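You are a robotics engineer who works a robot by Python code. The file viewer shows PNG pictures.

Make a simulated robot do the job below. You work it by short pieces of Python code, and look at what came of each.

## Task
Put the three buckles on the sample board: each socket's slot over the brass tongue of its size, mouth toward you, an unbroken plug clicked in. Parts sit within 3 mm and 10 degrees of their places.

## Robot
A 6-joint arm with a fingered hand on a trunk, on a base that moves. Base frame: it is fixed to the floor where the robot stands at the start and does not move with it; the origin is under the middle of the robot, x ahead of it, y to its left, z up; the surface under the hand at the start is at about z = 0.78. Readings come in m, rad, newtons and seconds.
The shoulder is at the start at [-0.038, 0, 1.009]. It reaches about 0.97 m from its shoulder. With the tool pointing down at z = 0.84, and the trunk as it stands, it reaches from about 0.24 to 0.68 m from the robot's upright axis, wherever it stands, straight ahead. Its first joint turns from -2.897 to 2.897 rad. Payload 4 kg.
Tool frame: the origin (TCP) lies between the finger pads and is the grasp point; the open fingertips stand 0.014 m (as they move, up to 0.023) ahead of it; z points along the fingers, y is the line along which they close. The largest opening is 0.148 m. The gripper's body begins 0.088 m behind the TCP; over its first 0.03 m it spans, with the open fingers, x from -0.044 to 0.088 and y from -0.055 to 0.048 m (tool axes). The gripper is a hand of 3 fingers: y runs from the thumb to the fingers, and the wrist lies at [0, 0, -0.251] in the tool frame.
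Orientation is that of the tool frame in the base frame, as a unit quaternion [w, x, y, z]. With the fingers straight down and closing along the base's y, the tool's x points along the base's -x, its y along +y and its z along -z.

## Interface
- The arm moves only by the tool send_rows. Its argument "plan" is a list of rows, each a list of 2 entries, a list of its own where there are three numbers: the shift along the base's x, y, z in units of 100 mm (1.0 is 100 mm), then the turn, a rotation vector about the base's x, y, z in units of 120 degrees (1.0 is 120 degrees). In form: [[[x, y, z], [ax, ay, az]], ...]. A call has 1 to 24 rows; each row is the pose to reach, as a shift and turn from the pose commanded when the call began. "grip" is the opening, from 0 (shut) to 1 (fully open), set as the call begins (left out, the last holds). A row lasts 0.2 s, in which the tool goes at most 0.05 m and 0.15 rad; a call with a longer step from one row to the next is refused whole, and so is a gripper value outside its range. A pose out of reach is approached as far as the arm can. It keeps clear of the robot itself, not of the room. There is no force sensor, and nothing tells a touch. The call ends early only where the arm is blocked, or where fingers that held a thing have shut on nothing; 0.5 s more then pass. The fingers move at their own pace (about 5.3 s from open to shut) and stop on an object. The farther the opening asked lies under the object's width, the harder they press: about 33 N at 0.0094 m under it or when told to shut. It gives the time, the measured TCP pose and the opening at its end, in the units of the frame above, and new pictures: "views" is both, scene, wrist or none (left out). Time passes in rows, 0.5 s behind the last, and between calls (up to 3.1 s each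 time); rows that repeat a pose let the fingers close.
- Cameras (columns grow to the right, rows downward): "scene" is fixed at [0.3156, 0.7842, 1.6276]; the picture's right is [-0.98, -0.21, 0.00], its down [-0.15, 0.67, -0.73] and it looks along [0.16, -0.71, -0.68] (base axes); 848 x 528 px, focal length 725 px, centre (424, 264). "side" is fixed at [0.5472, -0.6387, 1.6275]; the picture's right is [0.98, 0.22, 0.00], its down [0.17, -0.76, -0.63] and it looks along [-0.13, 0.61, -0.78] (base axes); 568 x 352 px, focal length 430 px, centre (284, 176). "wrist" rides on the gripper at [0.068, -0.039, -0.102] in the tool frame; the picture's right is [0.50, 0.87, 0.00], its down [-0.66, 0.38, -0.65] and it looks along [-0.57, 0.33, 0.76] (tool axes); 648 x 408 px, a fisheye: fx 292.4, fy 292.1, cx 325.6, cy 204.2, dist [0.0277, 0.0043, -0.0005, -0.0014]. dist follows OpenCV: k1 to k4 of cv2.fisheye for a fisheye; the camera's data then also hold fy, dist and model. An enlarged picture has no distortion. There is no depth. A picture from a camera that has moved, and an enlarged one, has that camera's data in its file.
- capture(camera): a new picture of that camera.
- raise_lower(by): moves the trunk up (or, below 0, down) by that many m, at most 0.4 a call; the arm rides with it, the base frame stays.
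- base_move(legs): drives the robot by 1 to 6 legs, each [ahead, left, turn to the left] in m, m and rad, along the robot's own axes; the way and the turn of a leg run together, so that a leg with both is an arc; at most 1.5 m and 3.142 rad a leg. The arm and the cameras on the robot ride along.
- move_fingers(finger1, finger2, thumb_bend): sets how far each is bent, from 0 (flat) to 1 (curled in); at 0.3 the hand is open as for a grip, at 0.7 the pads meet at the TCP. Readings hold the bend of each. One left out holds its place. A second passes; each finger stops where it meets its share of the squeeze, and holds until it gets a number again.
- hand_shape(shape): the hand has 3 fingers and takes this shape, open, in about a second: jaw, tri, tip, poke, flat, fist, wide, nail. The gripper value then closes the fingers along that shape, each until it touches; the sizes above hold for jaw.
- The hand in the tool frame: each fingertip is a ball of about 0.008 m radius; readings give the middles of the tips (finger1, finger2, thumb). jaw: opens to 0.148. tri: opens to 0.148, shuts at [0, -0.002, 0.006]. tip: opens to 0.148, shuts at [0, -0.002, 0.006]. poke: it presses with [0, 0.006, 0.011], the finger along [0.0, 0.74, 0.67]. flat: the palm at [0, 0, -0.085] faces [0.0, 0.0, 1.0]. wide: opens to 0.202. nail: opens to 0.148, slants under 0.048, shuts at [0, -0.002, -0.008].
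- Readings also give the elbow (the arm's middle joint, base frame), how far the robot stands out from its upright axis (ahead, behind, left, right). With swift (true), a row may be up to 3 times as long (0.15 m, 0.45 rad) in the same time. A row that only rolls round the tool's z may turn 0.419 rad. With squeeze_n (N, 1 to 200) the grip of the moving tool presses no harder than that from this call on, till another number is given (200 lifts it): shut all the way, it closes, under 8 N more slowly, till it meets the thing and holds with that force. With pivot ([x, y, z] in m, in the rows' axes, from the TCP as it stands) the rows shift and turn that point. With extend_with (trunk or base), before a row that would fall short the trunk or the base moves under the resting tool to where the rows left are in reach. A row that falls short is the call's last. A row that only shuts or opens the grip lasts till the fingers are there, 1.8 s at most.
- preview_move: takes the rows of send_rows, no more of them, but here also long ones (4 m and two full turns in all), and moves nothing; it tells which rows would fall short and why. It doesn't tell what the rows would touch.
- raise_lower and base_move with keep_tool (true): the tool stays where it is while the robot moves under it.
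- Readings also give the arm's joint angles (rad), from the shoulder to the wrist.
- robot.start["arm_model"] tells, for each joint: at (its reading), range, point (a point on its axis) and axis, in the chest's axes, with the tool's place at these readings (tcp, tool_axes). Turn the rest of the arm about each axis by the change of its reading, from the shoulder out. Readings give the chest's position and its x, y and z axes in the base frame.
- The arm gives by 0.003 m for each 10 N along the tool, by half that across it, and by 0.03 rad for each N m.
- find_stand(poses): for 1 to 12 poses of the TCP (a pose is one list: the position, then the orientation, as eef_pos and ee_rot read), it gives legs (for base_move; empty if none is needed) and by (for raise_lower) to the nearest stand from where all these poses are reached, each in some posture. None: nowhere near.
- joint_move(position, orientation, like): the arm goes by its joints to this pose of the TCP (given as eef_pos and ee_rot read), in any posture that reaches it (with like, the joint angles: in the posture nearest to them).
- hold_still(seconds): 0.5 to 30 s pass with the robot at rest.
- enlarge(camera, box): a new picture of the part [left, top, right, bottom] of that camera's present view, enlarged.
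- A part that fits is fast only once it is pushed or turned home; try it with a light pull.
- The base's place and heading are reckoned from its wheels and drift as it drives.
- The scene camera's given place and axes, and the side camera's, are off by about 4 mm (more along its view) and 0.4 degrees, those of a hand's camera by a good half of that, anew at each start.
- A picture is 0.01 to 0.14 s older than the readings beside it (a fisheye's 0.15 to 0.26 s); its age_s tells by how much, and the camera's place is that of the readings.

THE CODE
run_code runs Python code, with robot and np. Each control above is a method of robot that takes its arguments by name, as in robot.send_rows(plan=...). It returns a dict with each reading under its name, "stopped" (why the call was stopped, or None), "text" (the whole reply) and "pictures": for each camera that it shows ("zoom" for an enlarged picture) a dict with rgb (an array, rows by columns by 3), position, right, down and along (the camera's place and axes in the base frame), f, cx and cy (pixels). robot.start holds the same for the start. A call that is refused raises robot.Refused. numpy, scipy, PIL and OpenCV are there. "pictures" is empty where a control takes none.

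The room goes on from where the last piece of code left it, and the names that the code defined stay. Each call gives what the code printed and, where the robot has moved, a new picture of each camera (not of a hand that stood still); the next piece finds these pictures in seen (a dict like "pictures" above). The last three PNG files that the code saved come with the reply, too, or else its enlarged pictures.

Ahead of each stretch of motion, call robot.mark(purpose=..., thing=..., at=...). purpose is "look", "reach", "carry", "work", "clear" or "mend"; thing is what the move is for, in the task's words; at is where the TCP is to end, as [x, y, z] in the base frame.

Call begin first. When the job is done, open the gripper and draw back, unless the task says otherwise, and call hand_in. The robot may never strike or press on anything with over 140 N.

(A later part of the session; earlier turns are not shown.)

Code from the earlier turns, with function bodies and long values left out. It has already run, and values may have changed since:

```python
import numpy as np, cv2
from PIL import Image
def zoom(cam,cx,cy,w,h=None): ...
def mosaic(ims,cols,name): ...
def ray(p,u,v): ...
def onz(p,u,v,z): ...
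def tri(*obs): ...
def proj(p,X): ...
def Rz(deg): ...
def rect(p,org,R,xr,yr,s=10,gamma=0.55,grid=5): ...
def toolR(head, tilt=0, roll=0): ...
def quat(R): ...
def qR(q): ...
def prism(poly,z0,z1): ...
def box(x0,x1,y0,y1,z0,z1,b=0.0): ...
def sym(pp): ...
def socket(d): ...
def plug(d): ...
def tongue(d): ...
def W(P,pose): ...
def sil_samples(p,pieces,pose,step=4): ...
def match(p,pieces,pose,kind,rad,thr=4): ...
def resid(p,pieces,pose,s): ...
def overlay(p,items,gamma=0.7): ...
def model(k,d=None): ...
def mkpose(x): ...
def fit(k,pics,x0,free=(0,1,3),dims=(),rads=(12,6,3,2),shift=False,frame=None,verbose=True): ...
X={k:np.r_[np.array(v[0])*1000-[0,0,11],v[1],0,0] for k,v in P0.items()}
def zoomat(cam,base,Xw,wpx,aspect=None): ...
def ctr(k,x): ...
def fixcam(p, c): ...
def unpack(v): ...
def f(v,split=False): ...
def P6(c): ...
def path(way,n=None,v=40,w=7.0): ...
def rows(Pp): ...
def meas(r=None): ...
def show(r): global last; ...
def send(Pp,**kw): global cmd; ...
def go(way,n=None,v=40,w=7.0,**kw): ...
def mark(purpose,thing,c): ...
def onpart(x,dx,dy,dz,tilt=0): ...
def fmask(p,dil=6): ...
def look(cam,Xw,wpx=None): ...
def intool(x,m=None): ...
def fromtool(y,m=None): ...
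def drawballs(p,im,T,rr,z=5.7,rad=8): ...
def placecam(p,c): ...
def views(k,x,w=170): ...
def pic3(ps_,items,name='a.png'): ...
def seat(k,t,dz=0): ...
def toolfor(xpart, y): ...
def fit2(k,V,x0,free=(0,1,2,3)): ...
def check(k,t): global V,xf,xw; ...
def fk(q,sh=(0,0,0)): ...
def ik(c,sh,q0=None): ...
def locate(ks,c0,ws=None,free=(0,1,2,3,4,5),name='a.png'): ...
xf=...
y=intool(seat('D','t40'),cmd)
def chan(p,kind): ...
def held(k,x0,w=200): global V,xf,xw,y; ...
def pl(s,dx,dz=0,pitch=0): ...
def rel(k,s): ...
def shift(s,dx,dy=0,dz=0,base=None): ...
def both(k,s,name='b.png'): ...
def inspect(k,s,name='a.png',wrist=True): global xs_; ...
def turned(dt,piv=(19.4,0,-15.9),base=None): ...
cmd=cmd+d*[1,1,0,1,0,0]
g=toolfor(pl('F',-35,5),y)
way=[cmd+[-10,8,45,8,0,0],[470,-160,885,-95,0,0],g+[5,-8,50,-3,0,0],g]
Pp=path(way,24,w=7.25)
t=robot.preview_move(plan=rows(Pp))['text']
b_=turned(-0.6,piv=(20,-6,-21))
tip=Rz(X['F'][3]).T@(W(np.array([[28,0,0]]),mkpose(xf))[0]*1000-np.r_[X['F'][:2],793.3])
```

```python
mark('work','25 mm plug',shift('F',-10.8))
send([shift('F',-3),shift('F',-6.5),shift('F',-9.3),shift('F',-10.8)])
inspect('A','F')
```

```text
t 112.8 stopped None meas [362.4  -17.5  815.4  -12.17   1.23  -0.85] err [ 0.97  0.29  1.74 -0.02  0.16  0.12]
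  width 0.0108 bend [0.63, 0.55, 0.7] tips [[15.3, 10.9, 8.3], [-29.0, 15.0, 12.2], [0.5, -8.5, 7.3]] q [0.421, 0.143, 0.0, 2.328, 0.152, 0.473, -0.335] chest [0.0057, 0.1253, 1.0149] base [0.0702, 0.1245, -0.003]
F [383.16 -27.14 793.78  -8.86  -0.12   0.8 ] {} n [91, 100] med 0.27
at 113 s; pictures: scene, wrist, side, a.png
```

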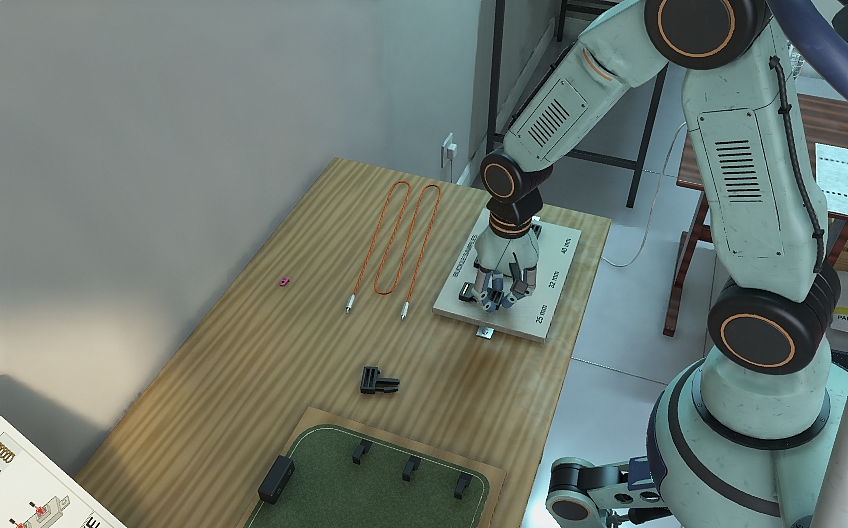

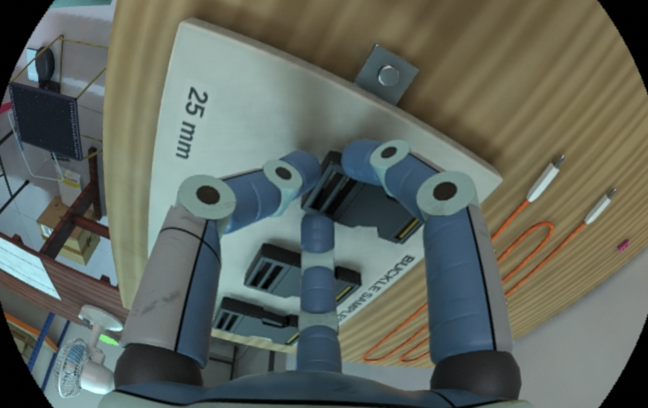

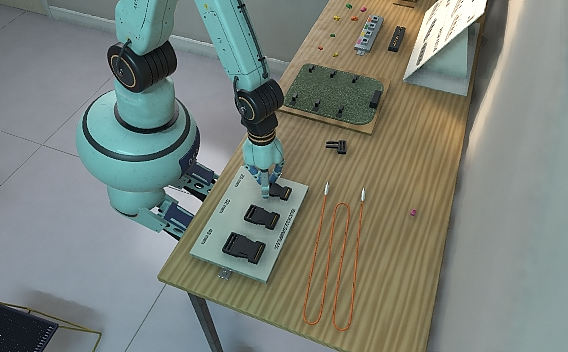

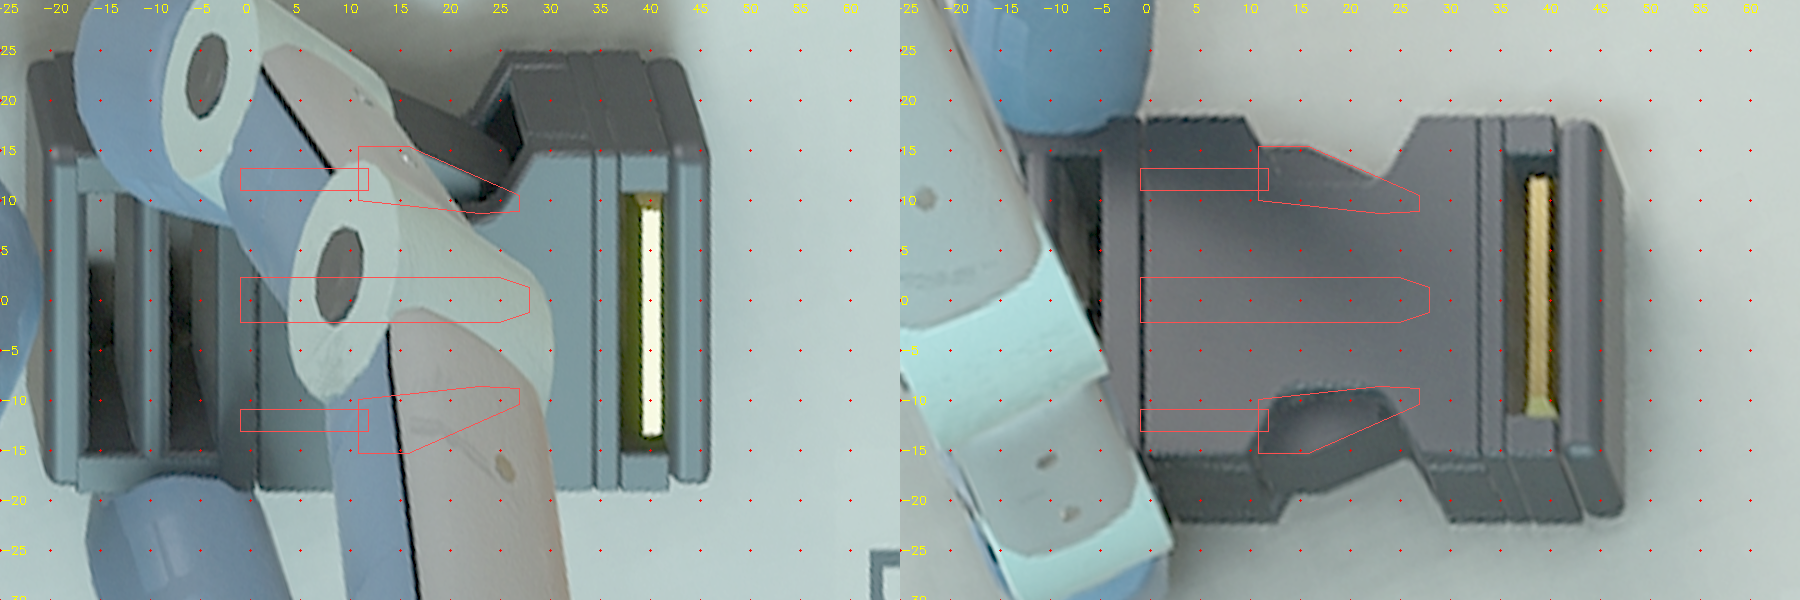

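```python
end=np.array([345,40,960,cmd[3],0,0.])
mark('clear','25 mm buckle',end)
send([shift('F',2.0,0,0.5)])
r=robot.move_fingers(finger1=0.55,finger2=0.485,thumb_bend=0.68);show(r)
go([shift('F',-2,0,15),shift('F',-3,0,32)],4)
go([cmd+[0,0,60,0,0,0],end],12,grip=1.0)
ims=[]
for k,s,t in (('A','F','t25'),('B','C','t32'),('G','D','t40')):
    inspect(k,s,name='tmp.png');ims.append(np.array(Image.open('tmp.png')));X[s]=xs_.copy();n=seat(s,t)
    print(t,'mouth off',(Rz(n[3]).T@(xs_[:3]-n[:3])).round(2),'angles',np.round(xs_[3:]-n[3:],2))
mosaic(ims,1,'a.png')
Image.fromarray(zoom('scene',510,275,220,140)['rgb']).save('b.png')
```

```text
t 113.3 stopped None meas [363.2  -17.5  816.   -12.17   1.05  -0.7 ] err [-0.21  0.58  1.84 -0.02 -0.02  0.26]
  width 0.0096 bend [0.63, 0.55, 0.7] tips [[16.4, 9.8, 8.6], [-29.8, 14.0, 12.6], [0.3, -8.4, 6.7]] q [0.421, 0.145, 0.0, 2.325, 0.152, 0.478, -0.335] chest [0.0055, 0.1254, 1.0148] base [0.0702, 0.1245, -0.003]
t 114.4 stopped None meas [362.5  -17.3  815.4  -12.17   1.05  -0.7 ] err [-0.91  0.78  1.24 -0.02 -0.02  0.26]
  width 0.0267 bend [0.55, 0.48, 0.68] tips [[30.0, 16.9, 5.8], [-41.3, 24.3, 5.3], [-0.1, -12.0, 6.5]] q [0.421, 0.145, 0.0, 2.325, 0.15, 0.48, -0.335] chest [0.0053, 0.1254, 1.0148] base [0.0702, 0.1245, -0.003]
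t 115.6 stopped None meas [357.3  -17.3  847.6  -12.17   1.05  -0.7 ] err [-3.14  0.35  1.44 -0.02 -0.02  0.26]
  width 0.0274 bend [0.55, 0.48, 0.68] tips [[31.2, 18.1, 6.1], [-41.3, 24.3, 5.3], [-0.1, -12.0, 6.5]] q [0.436, 0.061, 0.0, 2.316, 0.134, 0.572, -0.328] chest [0.0052, 0.1254, 1.0148] base [0.0702, 0.1245, -0.003]
t 118.4 stopped None meas [345.6   40.4  960.9  -12.18  -0.25   0.05] err [ 0.6   0.4   0.9  -0.03 -0.25  0.05]
  width 0.1468 bend [0.3, 0.3, 0.31] tips [[70.9, 41.4, 5.5], [-71.4, 41.9, 5.7], [0.2, -82.4, 5.8]] q [0.309, -0.232, 0.0, 2.248, 0.073, 0.946, -0.134] chest [0.0055, 0.1253, 1.0148] base [0.0702, 0.1245, -0.003]
F [383.45 -28.27 793.48  -7.51   0.1   -0.12] {} n [76, 109] med 0.28 
t25 mouth off [-0.41 -0.61  0.29] angles [ 1.24  0.1  -0.12]
C [ 363.82 -108.13  793.67  -10.15    0.04   -0.5 ] {} n [35, 101] med 0.14 
t32 mouth off [0.21 0.69 0.48] angles [-1.36  0.04 -0.5 ]
D [ 341.47 -194.28  793.65   -9.31    0.03    0.57] {} n [46, 110] med 0.21 
t40 mouth off [-0.02  1.33  0.46] angles [-0.52  0.03  0.57]
at 118 s; pictures: scene, wrist, side, tmp.png, a.png, b.png
```

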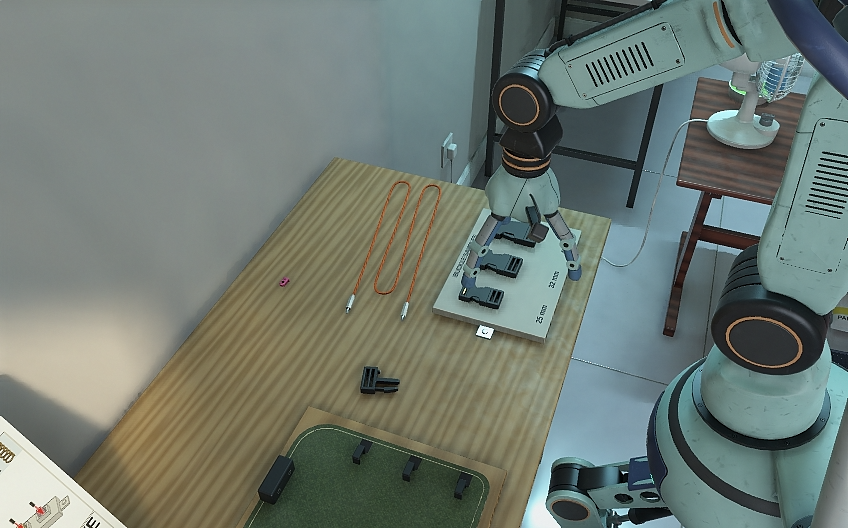

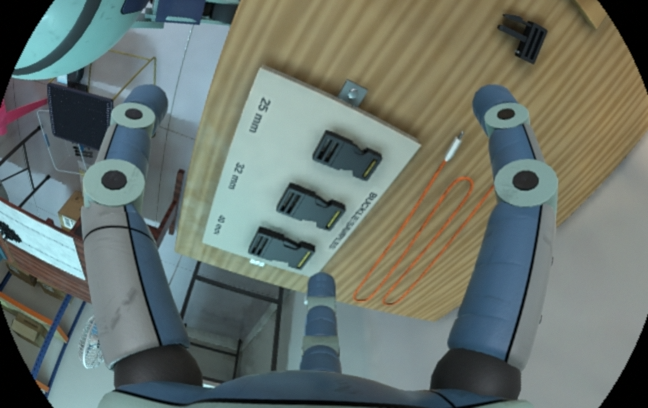

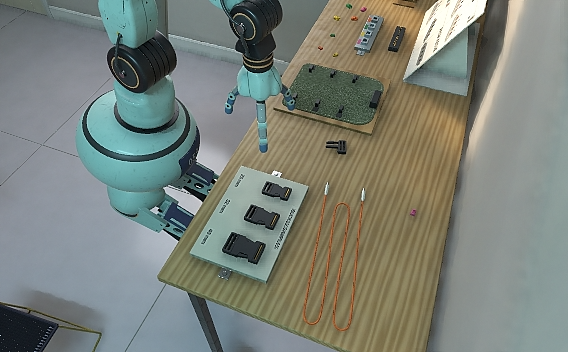

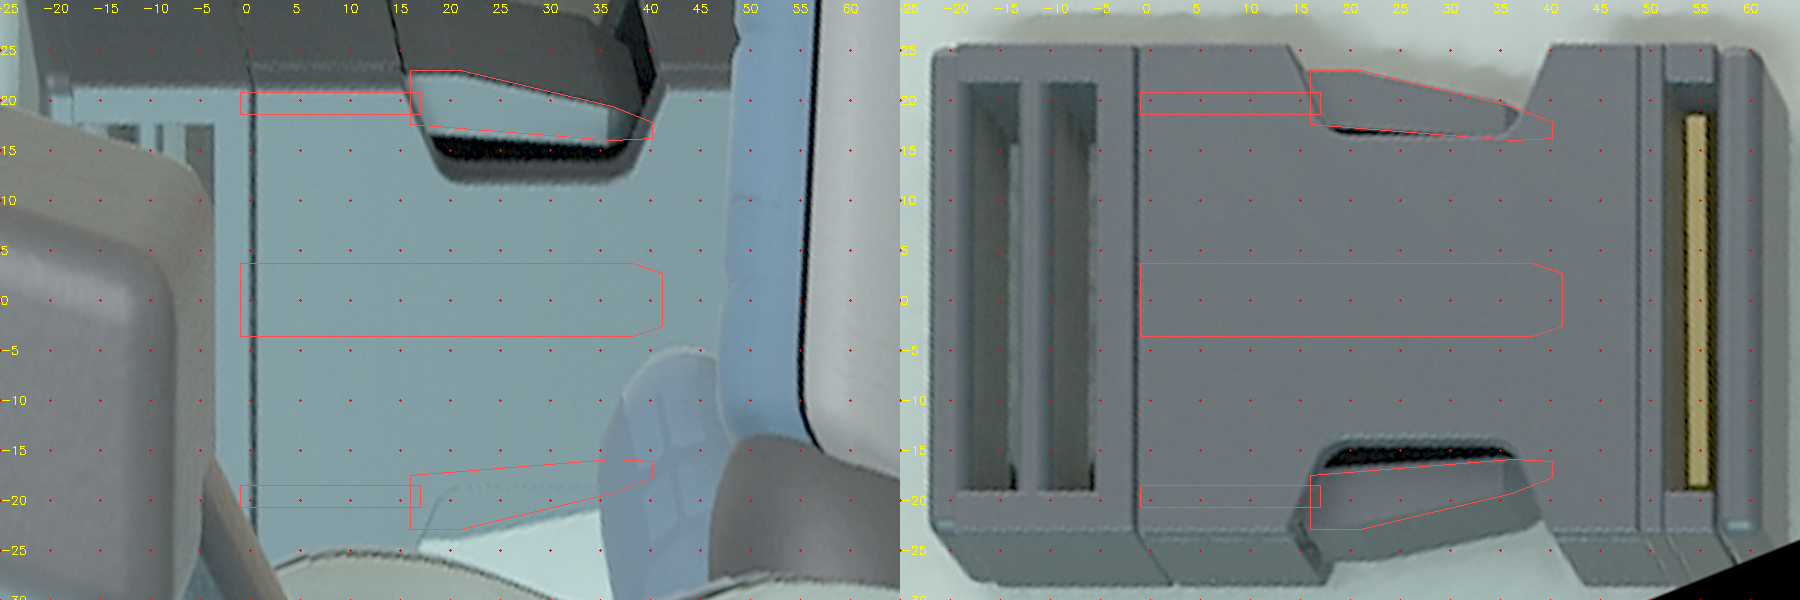

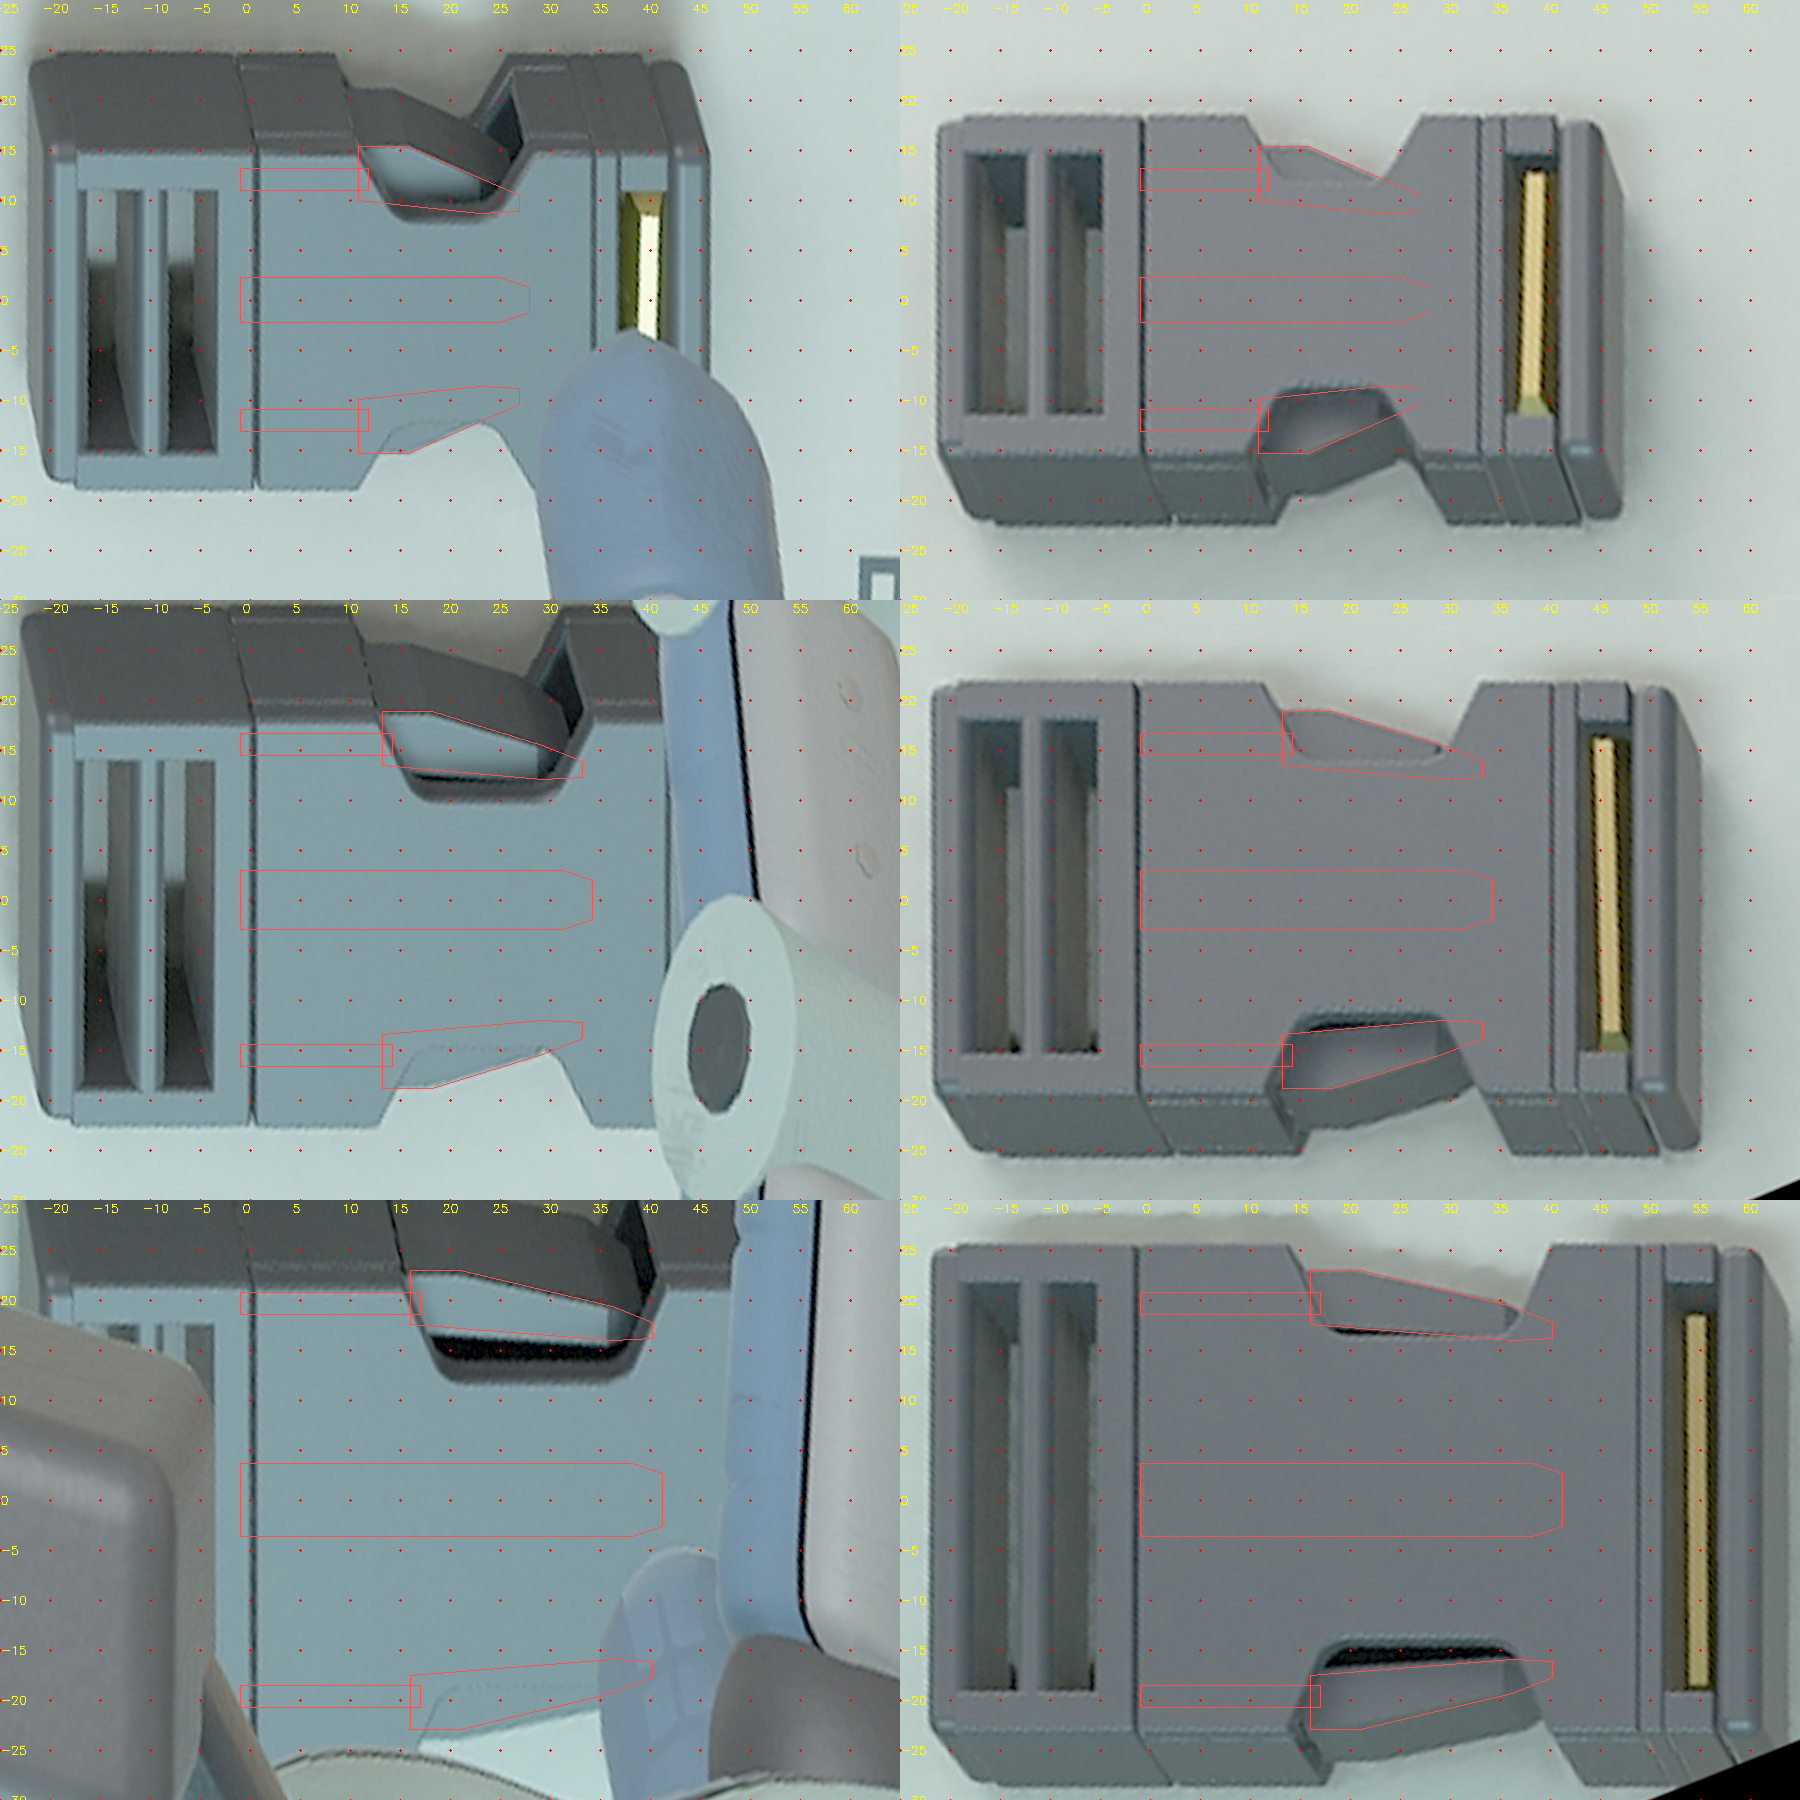

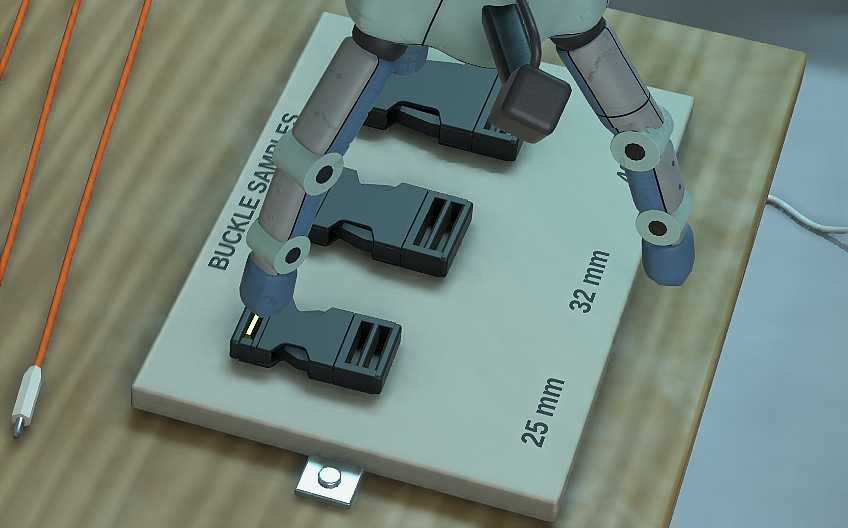

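Request:
hand_in()

```text
Handed in.
```

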